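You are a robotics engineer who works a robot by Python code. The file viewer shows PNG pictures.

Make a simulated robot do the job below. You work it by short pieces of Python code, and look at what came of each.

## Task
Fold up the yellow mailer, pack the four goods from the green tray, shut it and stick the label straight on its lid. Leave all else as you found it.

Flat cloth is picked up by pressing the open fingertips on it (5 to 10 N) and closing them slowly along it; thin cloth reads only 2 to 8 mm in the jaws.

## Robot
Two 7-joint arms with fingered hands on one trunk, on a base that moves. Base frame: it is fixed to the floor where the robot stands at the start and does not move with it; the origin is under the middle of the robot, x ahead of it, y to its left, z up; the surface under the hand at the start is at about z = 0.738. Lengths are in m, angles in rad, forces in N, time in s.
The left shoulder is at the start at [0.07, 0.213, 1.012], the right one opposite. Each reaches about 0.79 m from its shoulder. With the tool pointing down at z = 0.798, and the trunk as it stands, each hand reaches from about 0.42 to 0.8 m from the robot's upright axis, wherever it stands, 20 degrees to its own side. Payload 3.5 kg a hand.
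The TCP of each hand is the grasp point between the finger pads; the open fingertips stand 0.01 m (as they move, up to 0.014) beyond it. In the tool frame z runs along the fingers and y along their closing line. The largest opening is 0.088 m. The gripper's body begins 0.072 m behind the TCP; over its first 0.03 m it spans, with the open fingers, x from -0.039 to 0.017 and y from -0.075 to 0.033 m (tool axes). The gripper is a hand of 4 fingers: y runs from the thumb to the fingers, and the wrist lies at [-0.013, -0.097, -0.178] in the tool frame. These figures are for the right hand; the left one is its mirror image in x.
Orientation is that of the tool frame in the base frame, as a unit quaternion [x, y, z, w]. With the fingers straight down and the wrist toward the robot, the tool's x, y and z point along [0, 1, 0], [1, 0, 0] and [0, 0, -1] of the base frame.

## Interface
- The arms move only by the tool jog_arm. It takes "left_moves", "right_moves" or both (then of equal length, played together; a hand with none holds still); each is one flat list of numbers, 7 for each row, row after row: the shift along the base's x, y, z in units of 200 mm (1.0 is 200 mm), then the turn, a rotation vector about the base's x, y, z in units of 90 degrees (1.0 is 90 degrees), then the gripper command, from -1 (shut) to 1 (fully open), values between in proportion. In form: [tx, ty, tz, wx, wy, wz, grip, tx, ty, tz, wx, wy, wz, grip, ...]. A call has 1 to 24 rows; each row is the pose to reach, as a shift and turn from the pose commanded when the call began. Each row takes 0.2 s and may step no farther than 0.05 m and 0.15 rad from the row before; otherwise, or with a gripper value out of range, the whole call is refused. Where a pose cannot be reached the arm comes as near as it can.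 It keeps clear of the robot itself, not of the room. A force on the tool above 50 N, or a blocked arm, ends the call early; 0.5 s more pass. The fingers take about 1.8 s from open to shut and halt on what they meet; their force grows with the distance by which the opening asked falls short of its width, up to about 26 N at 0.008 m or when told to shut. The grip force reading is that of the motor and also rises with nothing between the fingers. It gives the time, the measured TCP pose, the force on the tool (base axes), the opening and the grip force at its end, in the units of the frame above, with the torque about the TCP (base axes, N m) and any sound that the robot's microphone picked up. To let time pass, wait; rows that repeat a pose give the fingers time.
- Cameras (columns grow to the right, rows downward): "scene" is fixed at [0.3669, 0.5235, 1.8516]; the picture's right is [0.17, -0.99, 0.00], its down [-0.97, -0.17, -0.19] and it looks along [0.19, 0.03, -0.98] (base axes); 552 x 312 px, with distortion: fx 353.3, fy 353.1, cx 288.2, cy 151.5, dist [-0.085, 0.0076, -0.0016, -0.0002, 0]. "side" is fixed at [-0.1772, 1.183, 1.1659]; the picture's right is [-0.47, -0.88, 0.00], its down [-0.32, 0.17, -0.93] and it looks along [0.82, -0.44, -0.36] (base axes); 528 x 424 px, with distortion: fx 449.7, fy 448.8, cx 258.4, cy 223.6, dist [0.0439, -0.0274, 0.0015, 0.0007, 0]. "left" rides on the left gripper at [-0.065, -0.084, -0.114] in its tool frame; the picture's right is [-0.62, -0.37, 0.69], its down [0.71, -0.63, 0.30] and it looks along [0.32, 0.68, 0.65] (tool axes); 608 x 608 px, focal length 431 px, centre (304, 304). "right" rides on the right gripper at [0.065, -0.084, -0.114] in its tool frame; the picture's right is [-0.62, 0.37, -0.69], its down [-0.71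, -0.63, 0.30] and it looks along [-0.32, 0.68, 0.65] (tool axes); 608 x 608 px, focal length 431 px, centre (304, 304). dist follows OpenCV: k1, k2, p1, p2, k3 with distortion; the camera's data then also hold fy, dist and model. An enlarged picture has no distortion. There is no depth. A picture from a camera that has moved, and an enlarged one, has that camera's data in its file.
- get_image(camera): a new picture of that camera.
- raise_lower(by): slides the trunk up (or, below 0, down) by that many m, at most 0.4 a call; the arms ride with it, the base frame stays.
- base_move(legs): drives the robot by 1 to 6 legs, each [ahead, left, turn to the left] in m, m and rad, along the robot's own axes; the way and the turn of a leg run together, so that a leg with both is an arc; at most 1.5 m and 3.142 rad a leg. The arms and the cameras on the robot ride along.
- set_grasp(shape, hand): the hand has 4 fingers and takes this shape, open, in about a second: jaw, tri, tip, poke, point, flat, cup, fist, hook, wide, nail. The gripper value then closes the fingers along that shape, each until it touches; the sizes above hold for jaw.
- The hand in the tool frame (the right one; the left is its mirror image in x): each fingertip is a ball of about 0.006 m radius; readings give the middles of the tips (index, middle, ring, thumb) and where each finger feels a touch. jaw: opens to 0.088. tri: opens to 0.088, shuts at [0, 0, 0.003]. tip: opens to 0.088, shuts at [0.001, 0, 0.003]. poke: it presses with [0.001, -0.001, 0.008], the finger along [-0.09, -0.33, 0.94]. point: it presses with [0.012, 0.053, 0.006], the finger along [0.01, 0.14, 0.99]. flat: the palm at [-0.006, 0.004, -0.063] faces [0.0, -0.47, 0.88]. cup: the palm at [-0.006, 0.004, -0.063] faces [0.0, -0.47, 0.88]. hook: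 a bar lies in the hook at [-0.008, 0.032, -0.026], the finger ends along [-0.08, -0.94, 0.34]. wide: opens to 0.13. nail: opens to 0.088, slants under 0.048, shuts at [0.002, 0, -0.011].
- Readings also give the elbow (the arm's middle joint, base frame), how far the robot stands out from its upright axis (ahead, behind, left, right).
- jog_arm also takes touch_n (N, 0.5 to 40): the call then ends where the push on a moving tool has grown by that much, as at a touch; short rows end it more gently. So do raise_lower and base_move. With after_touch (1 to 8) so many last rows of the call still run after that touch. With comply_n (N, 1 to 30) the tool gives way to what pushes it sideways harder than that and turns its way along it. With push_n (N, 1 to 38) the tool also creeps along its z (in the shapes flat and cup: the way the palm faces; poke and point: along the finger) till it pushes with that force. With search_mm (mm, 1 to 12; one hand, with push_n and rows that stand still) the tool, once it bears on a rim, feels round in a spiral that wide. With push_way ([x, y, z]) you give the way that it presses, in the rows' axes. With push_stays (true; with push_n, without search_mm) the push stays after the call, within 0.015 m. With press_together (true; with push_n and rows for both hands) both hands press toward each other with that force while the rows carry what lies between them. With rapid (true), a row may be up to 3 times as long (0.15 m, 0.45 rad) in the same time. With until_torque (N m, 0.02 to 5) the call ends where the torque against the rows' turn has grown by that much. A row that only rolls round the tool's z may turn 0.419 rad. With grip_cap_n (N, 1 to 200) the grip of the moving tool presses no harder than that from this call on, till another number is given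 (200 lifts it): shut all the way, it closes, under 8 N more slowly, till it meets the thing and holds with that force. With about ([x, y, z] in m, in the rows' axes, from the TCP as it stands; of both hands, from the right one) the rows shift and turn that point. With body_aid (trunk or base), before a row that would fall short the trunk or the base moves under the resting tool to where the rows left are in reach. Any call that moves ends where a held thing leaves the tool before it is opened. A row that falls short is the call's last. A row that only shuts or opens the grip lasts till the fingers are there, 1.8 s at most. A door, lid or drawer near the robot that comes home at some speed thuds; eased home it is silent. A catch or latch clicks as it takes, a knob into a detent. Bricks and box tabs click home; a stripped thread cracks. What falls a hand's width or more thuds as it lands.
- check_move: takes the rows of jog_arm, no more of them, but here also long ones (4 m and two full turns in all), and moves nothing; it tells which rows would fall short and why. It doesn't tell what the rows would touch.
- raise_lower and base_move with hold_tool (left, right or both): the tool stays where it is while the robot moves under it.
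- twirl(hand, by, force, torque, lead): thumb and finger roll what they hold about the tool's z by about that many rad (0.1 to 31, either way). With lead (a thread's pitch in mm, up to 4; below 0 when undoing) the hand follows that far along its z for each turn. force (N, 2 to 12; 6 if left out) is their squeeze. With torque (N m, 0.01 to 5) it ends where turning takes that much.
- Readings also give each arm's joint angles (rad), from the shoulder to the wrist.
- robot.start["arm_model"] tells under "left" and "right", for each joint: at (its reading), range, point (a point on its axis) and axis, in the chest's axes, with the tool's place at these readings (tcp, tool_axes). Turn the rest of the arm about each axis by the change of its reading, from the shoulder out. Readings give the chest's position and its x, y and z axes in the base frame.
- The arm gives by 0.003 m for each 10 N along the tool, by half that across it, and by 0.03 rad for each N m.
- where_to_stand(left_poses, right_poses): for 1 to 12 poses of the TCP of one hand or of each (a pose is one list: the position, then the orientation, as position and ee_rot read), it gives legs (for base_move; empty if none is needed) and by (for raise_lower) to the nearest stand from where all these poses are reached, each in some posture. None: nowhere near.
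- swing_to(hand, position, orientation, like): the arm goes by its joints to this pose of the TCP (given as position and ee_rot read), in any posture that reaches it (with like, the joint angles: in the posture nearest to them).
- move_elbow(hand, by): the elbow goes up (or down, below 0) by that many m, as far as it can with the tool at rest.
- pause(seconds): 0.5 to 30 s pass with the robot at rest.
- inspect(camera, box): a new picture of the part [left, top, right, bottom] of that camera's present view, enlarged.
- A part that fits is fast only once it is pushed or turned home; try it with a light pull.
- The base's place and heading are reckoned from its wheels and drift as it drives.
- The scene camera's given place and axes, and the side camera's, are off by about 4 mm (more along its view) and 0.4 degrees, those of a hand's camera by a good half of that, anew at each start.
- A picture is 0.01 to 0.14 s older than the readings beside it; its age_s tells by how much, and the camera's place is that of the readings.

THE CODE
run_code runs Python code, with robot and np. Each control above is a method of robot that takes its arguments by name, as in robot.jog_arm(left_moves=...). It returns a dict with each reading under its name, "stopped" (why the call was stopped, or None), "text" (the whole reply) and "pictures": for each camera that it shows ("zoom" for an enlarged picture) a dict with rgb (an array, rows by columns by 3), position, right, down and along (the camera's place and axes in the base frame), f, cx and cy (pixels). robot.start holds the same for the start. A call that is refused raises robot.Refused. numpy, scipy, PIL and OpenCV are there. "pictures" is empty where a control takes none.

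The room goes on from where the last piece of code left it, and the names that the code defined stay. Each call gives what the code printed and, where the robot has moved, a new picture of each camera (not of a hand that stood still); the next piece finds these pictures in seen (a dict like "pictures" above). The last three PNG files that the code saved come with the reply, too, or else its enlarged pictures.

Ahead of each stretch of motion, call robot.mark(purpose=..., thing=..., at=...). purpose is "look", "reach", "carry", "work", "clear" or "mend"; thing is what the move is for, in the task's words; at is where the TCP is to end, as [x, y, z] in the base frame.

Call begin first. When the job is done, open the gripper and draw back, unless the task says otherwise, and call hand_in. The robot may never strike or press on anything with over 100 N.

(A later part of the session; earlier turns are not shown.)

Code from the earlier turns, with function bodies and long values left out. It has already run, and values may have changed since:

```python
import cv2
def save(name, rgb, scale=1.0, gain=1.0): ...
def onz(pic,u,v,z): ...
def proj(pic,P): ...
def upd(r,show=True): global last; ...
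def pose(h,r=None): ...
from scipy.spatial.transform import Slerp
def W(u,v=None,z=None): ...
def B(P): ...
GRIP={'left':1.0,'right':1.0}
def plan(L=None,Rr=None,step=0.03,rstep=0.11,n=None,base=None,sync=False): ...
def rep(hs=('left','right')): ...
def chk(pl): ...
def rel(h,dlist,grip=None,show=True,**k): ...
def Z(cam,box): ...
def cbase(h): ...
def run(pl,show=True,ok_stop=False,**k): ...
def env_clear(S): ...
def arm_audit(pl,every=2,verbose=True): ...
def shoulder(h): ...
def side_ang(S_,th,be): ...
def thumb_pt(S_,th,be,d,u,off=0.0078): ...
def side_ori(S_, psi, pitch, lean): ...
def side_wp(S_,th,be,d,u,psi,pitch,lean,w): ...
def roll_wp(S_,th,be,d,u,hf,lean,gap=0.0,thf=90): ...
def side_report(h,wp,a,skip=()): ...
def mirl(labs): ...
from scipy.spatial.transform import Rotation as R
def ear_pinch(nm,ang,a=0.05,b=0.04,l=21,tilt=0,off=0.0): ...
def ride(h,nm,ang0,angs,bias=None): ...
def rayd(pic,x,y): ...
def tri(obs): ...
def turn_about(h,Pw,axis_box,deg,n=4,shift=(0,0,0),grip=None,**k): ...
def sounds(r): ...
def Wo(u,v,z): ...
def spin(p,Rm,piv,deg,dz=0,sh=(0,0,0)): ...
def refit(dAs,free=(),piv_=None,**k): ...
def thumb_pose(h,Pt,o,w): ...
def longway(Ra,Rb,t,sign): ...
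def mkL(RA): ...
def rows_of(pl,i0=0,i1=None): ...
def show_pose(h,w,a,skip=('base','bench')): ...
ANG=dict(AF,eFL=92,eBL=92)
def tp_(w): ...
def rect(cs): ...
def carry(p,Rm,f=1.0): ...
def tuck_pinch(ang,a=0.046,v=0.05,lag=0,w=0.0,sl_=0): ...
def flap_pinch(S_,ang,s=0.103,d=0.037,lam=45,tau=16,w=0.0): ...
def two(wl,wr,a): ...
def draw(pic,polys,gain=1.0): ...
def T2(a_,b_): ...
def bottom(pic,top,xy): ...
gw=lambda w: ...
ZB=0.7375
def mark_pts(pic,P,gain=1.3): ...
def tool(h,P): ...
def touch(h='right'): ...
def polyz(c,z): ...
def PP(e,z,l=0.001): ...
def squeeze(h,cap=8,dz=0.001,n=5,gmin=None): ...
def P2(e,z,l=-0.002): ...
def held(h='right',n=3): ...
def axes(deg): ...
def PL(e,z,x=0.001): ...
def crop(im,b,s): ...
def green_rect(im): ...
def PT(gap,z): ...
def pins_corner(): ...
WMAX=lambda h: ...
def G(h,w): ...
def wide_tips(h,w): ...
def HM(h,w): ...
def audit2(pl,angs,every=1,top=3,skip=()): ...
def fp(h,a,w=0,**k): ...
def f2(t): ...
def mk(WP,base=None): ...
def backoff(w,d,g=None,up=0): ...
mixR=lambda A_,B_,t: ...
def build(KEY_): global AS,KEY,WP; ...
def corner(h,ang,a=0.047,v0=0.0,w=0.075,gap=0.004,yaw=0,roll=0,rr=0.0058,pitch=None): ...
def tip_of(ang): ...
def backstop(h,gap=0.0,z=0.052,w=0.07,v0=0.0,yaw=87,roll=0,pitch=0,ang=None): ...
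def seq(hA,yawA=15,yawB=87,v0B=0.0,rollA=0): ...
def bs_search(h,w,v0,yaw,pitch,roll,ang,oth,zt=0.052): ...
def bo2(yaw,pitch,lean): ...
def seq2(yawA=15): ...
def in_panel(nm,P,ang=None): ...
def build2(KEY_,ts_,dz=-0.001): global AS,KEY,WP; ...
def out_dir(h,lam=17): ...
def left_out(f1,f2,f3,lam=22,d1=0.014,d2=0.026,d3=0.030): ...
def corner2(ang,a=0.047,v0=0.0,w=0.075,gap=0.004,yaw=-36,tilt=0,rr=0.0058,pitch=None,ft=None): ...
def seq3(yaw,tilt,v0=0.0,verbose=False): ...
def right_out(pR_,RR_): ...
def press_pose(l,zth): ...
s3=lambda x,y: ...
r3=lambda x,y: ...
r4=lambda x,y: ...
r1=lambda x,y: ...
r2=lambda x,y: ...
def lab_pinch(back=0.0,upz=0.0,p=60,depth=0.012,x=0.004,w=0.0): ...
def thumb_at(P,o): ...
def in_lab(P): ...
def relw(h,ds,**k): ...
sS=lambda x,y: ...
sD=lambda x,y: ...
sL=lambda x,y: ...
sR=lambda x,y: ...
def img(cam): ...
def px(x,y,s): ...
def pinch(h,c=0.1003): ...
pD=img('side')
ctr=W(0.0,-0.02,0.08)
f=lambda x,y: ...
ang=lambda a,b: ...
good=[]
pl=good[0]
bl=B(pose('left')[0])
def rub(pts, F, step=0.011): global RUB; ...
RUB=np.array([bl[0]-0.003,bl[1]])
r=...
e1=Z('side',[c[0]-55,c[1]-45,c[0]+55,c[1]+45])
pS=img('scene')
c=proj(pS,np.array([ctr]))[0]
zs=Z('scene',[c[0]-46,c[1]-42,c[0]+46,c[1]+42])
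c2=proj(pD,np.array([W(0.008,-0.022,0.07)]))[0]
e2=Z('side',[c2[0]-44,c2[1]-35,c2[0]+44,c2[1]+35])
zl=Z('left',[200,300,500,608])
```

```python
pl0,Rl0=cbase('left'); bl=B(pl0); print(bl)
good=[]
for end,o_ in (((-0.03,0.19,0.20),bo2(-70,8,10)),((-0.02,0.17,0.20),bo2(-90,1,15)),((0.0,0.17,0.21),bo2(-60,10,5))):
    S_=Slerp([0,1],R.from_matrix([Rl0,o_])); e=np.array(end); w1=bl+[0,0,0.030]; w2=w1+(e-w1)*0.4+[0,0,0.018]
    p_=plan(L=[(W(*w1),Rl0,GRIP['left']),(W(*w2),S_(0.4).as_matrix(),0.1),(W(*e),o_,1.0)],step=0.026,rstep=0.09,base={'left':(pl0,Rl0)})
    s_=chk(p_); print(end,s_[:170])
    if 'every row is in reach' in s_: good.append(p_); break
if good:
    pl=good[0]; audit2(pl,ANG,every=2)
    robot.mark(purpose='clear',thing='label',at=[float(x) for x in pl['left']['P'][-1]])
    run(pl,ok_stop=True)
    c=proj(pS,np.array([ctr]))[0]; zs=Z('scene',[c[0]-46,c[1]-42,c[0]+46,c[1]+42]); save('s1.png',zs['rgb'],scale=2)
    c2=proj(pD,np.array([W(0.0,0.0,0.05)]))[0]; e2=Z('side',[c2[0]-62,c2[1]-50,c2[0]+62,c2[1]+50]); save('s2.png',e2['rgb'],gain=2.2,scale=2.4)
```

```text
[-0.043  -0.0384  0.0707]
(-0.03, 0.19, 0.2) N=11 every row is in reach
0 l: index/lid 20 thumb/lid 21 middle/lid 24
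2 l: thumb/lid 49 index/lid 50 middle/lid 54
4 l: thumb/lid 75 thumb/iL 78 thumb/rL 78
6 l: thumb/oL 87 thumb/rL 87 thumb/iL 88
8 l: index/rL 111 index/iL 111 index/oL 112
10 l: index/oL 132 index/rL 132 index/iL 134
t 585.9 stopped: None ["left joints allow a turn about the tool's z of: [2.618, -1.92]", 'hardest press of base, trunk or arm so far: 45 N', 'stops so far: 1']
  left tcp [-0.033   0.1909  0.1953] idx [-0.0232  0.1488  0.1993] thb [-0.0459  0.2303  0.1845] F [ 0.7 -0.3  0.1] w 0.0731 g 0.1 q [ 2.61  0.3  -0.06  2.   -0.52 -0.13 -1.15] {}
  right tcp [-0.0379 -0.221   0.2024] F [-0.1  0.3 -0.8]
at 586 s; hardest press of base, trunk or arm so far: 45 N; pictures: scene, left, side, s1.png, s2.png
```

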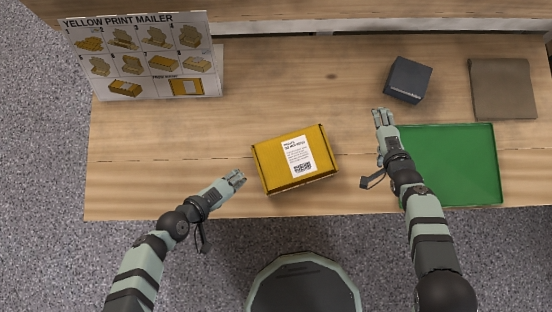

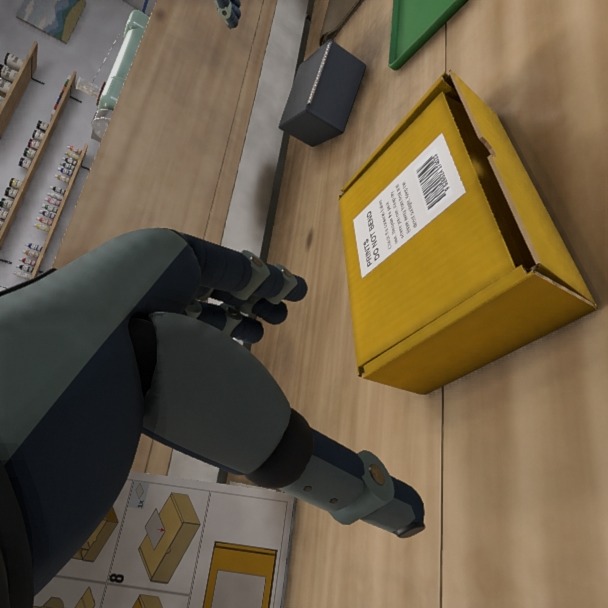

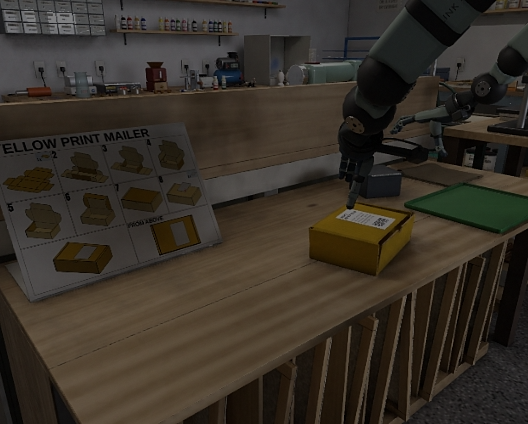

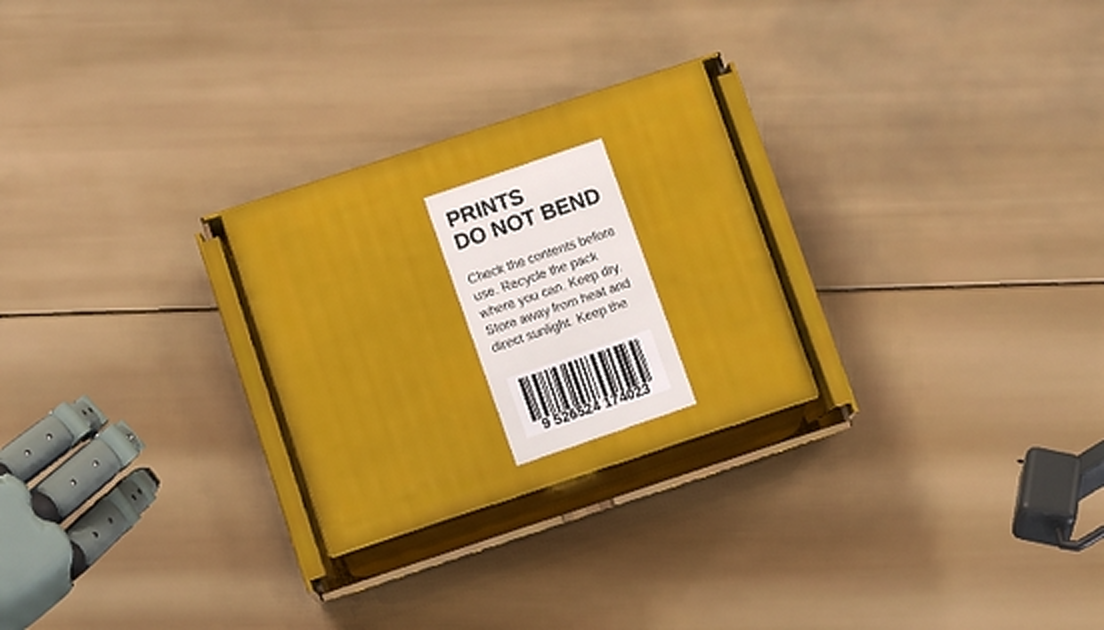

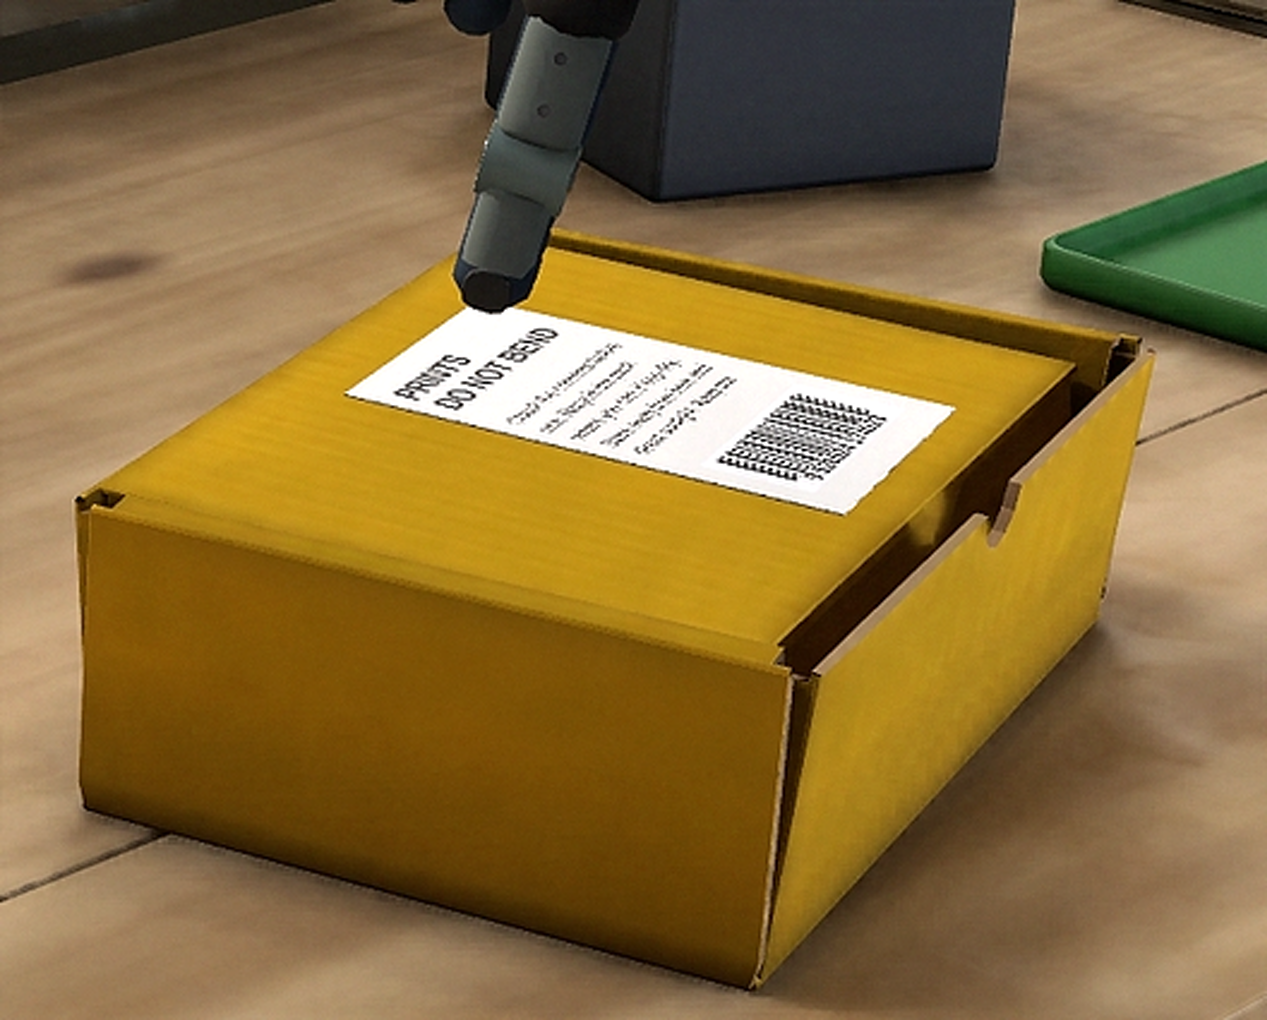

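```python
r=robot.pause(seconds=4); upd(r,False); rep()
c=proj(pS,np.array([ctr]))[0]; zs2=Z('scene',[c[0]-46,c[1]-42,c[0]+46,c[1]+42])
print('change in top view',np.abs(cv2.GaussianBlur(zs2['rgb'],(0,0),1.5).astype(float)-cv2.GaussianBlur(zs['rgb'],(0,0),1.5)).mean().round(2))
g=lambda x,y,z:B(onz(zs,*px(x,y,2),ZB+z))
fl,fr,nr,nl=g(424,198,.0697),g(601,138,.0697),g(696,403,.0667),g(517,466,.0667)
bl_,br_,frr,fll=g(220,214,.070),g(701,60,.070),g(817,397,.066),g(330,557,.066)
hd=lambda a,b:np.degrees(np.arctan2((a-b)[0],(a-b)[1]))
print('label',hd(fl,fr).round(2),hd(nl,nr).round(2),'lid',hd(bl_,br_).round(2),hd(fll,frr).round(2))
print('sides',np.degrees(np.arctan2((fl-nl)[1],(fl-nl)[0])).round(2),np.degrees(np.arctan2((br_-frr)[1],(br_-frr)[0])).round(2))
print('centres',(fl+fr+nr+nl)/4,(bl_+br_+frr+fll)/4)
now=robot.get_image(camera='scene')['pictures']['scene']['rgb']; st=robot.start['pictures']['scene']['rgb']
save('s1.png',np.vstack([st,now]),scale=2)
zl=Z('left',[320,60,608,400]); save('s2.png',zl['rgb'],scale=1.7,gain=1.3)
```

```text
t 590.1 stopped: None ['hardest press of base, trunk or arm so far: 45 N', 'stops so far: 1']
  left tcp [-0.0333  0.191   0.1954] idx [-0.0224  0.1426  0.201 ] thb [-0.0491  0.2377  0.1848] F [-0.  -0.6 -0.7] w 0.0809 g 0.1 q [ 2.61  0.3  -0.06  2.   -0.52 -0.13 -1.15] {}
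  right tcp [-0.0382 -0.2205  0.2027] idx [ 0.0253 -0.232   0.2327] thb [-0.1082 -0.2019  0.1969] F [-0.1  0.8 -0.1] w 0.1297 g 0.0 q [ 2.55 -0.05 -0.21  1.92 -0.18  0.27  0.01] {}
change in top view 0.52
label 1.13 0.86 lid 2.06 2.11
sides -1.32 -2.51
centres [ 0.0083 -0.0235  0.0682] [ 0.0123 -0.0072  0.068 ]
at 592 s; hardest press of base, trunk or arm so far: 45 N; pictures: scene, side, s1.png, s2.png
```

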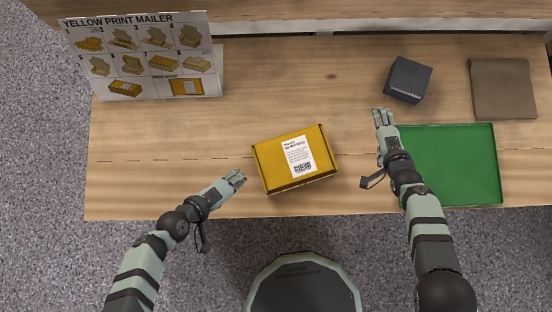

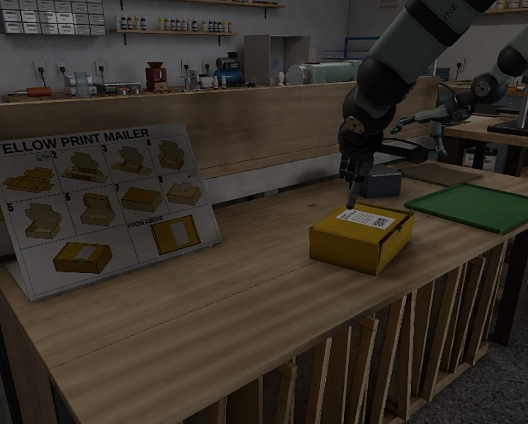

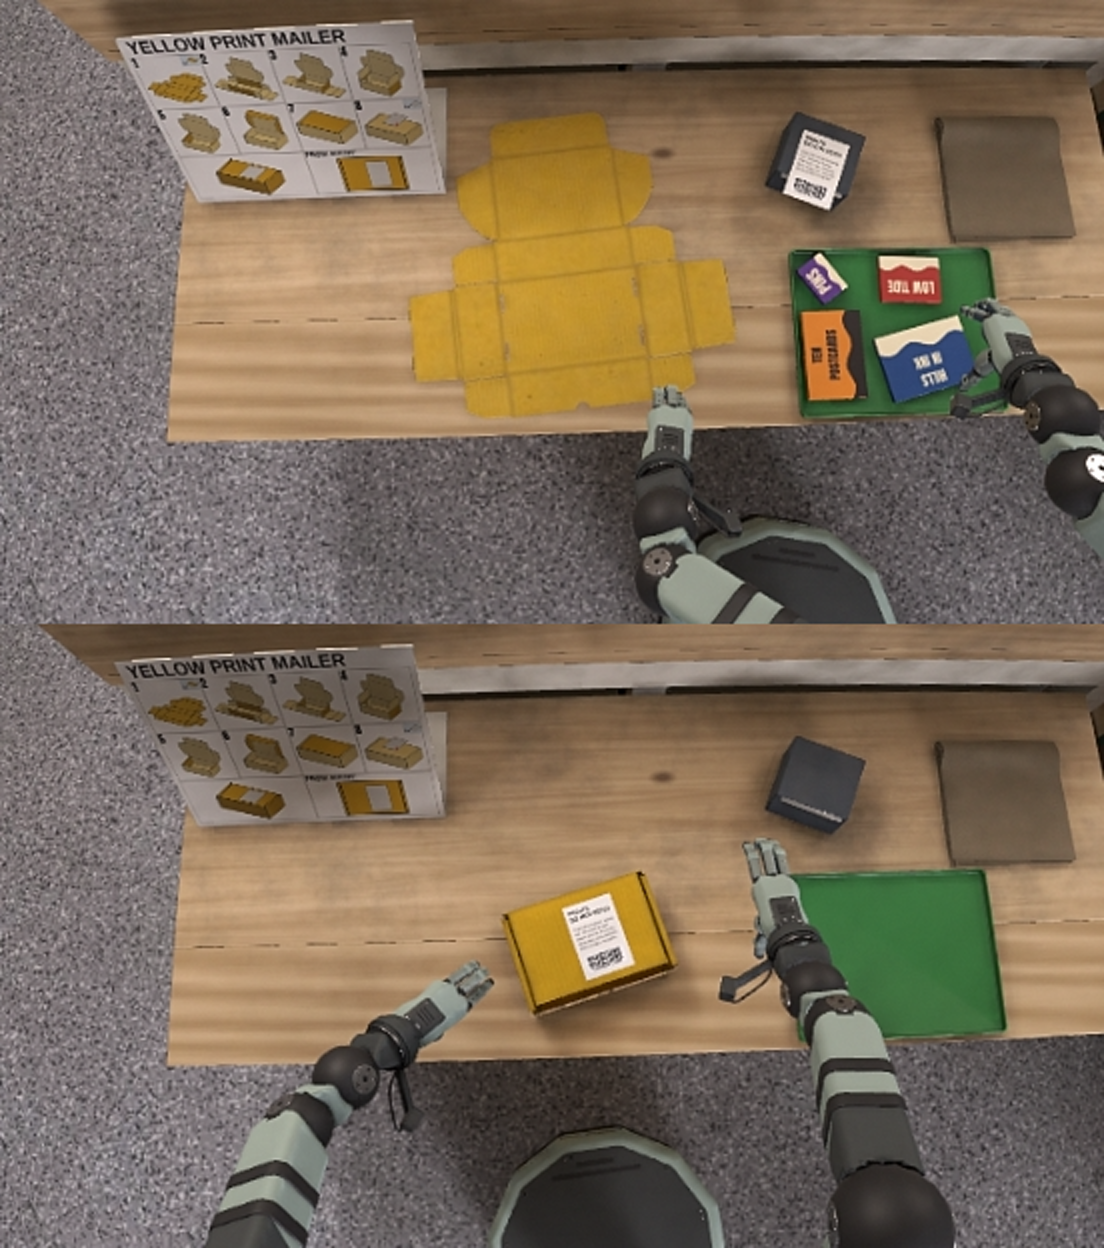

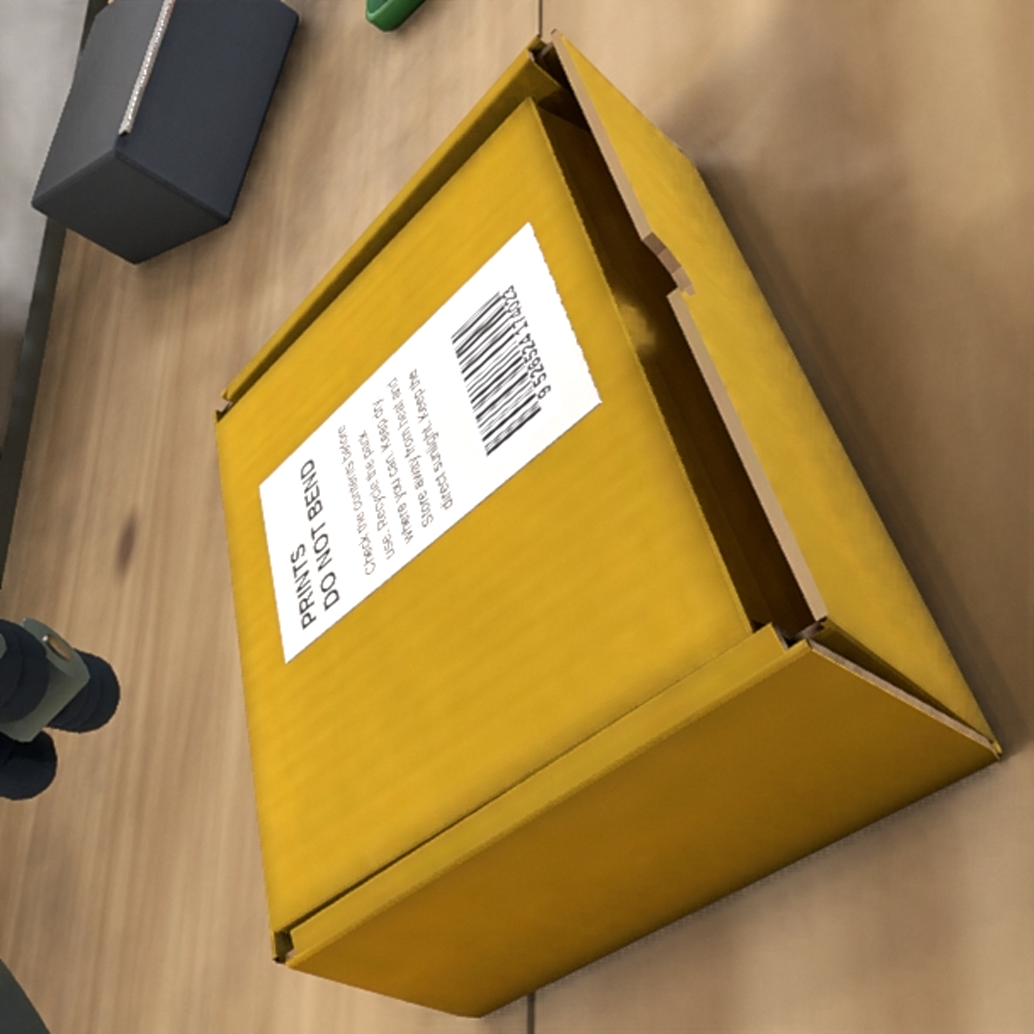

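Request:
hand_in()

```text
Handed in.
```

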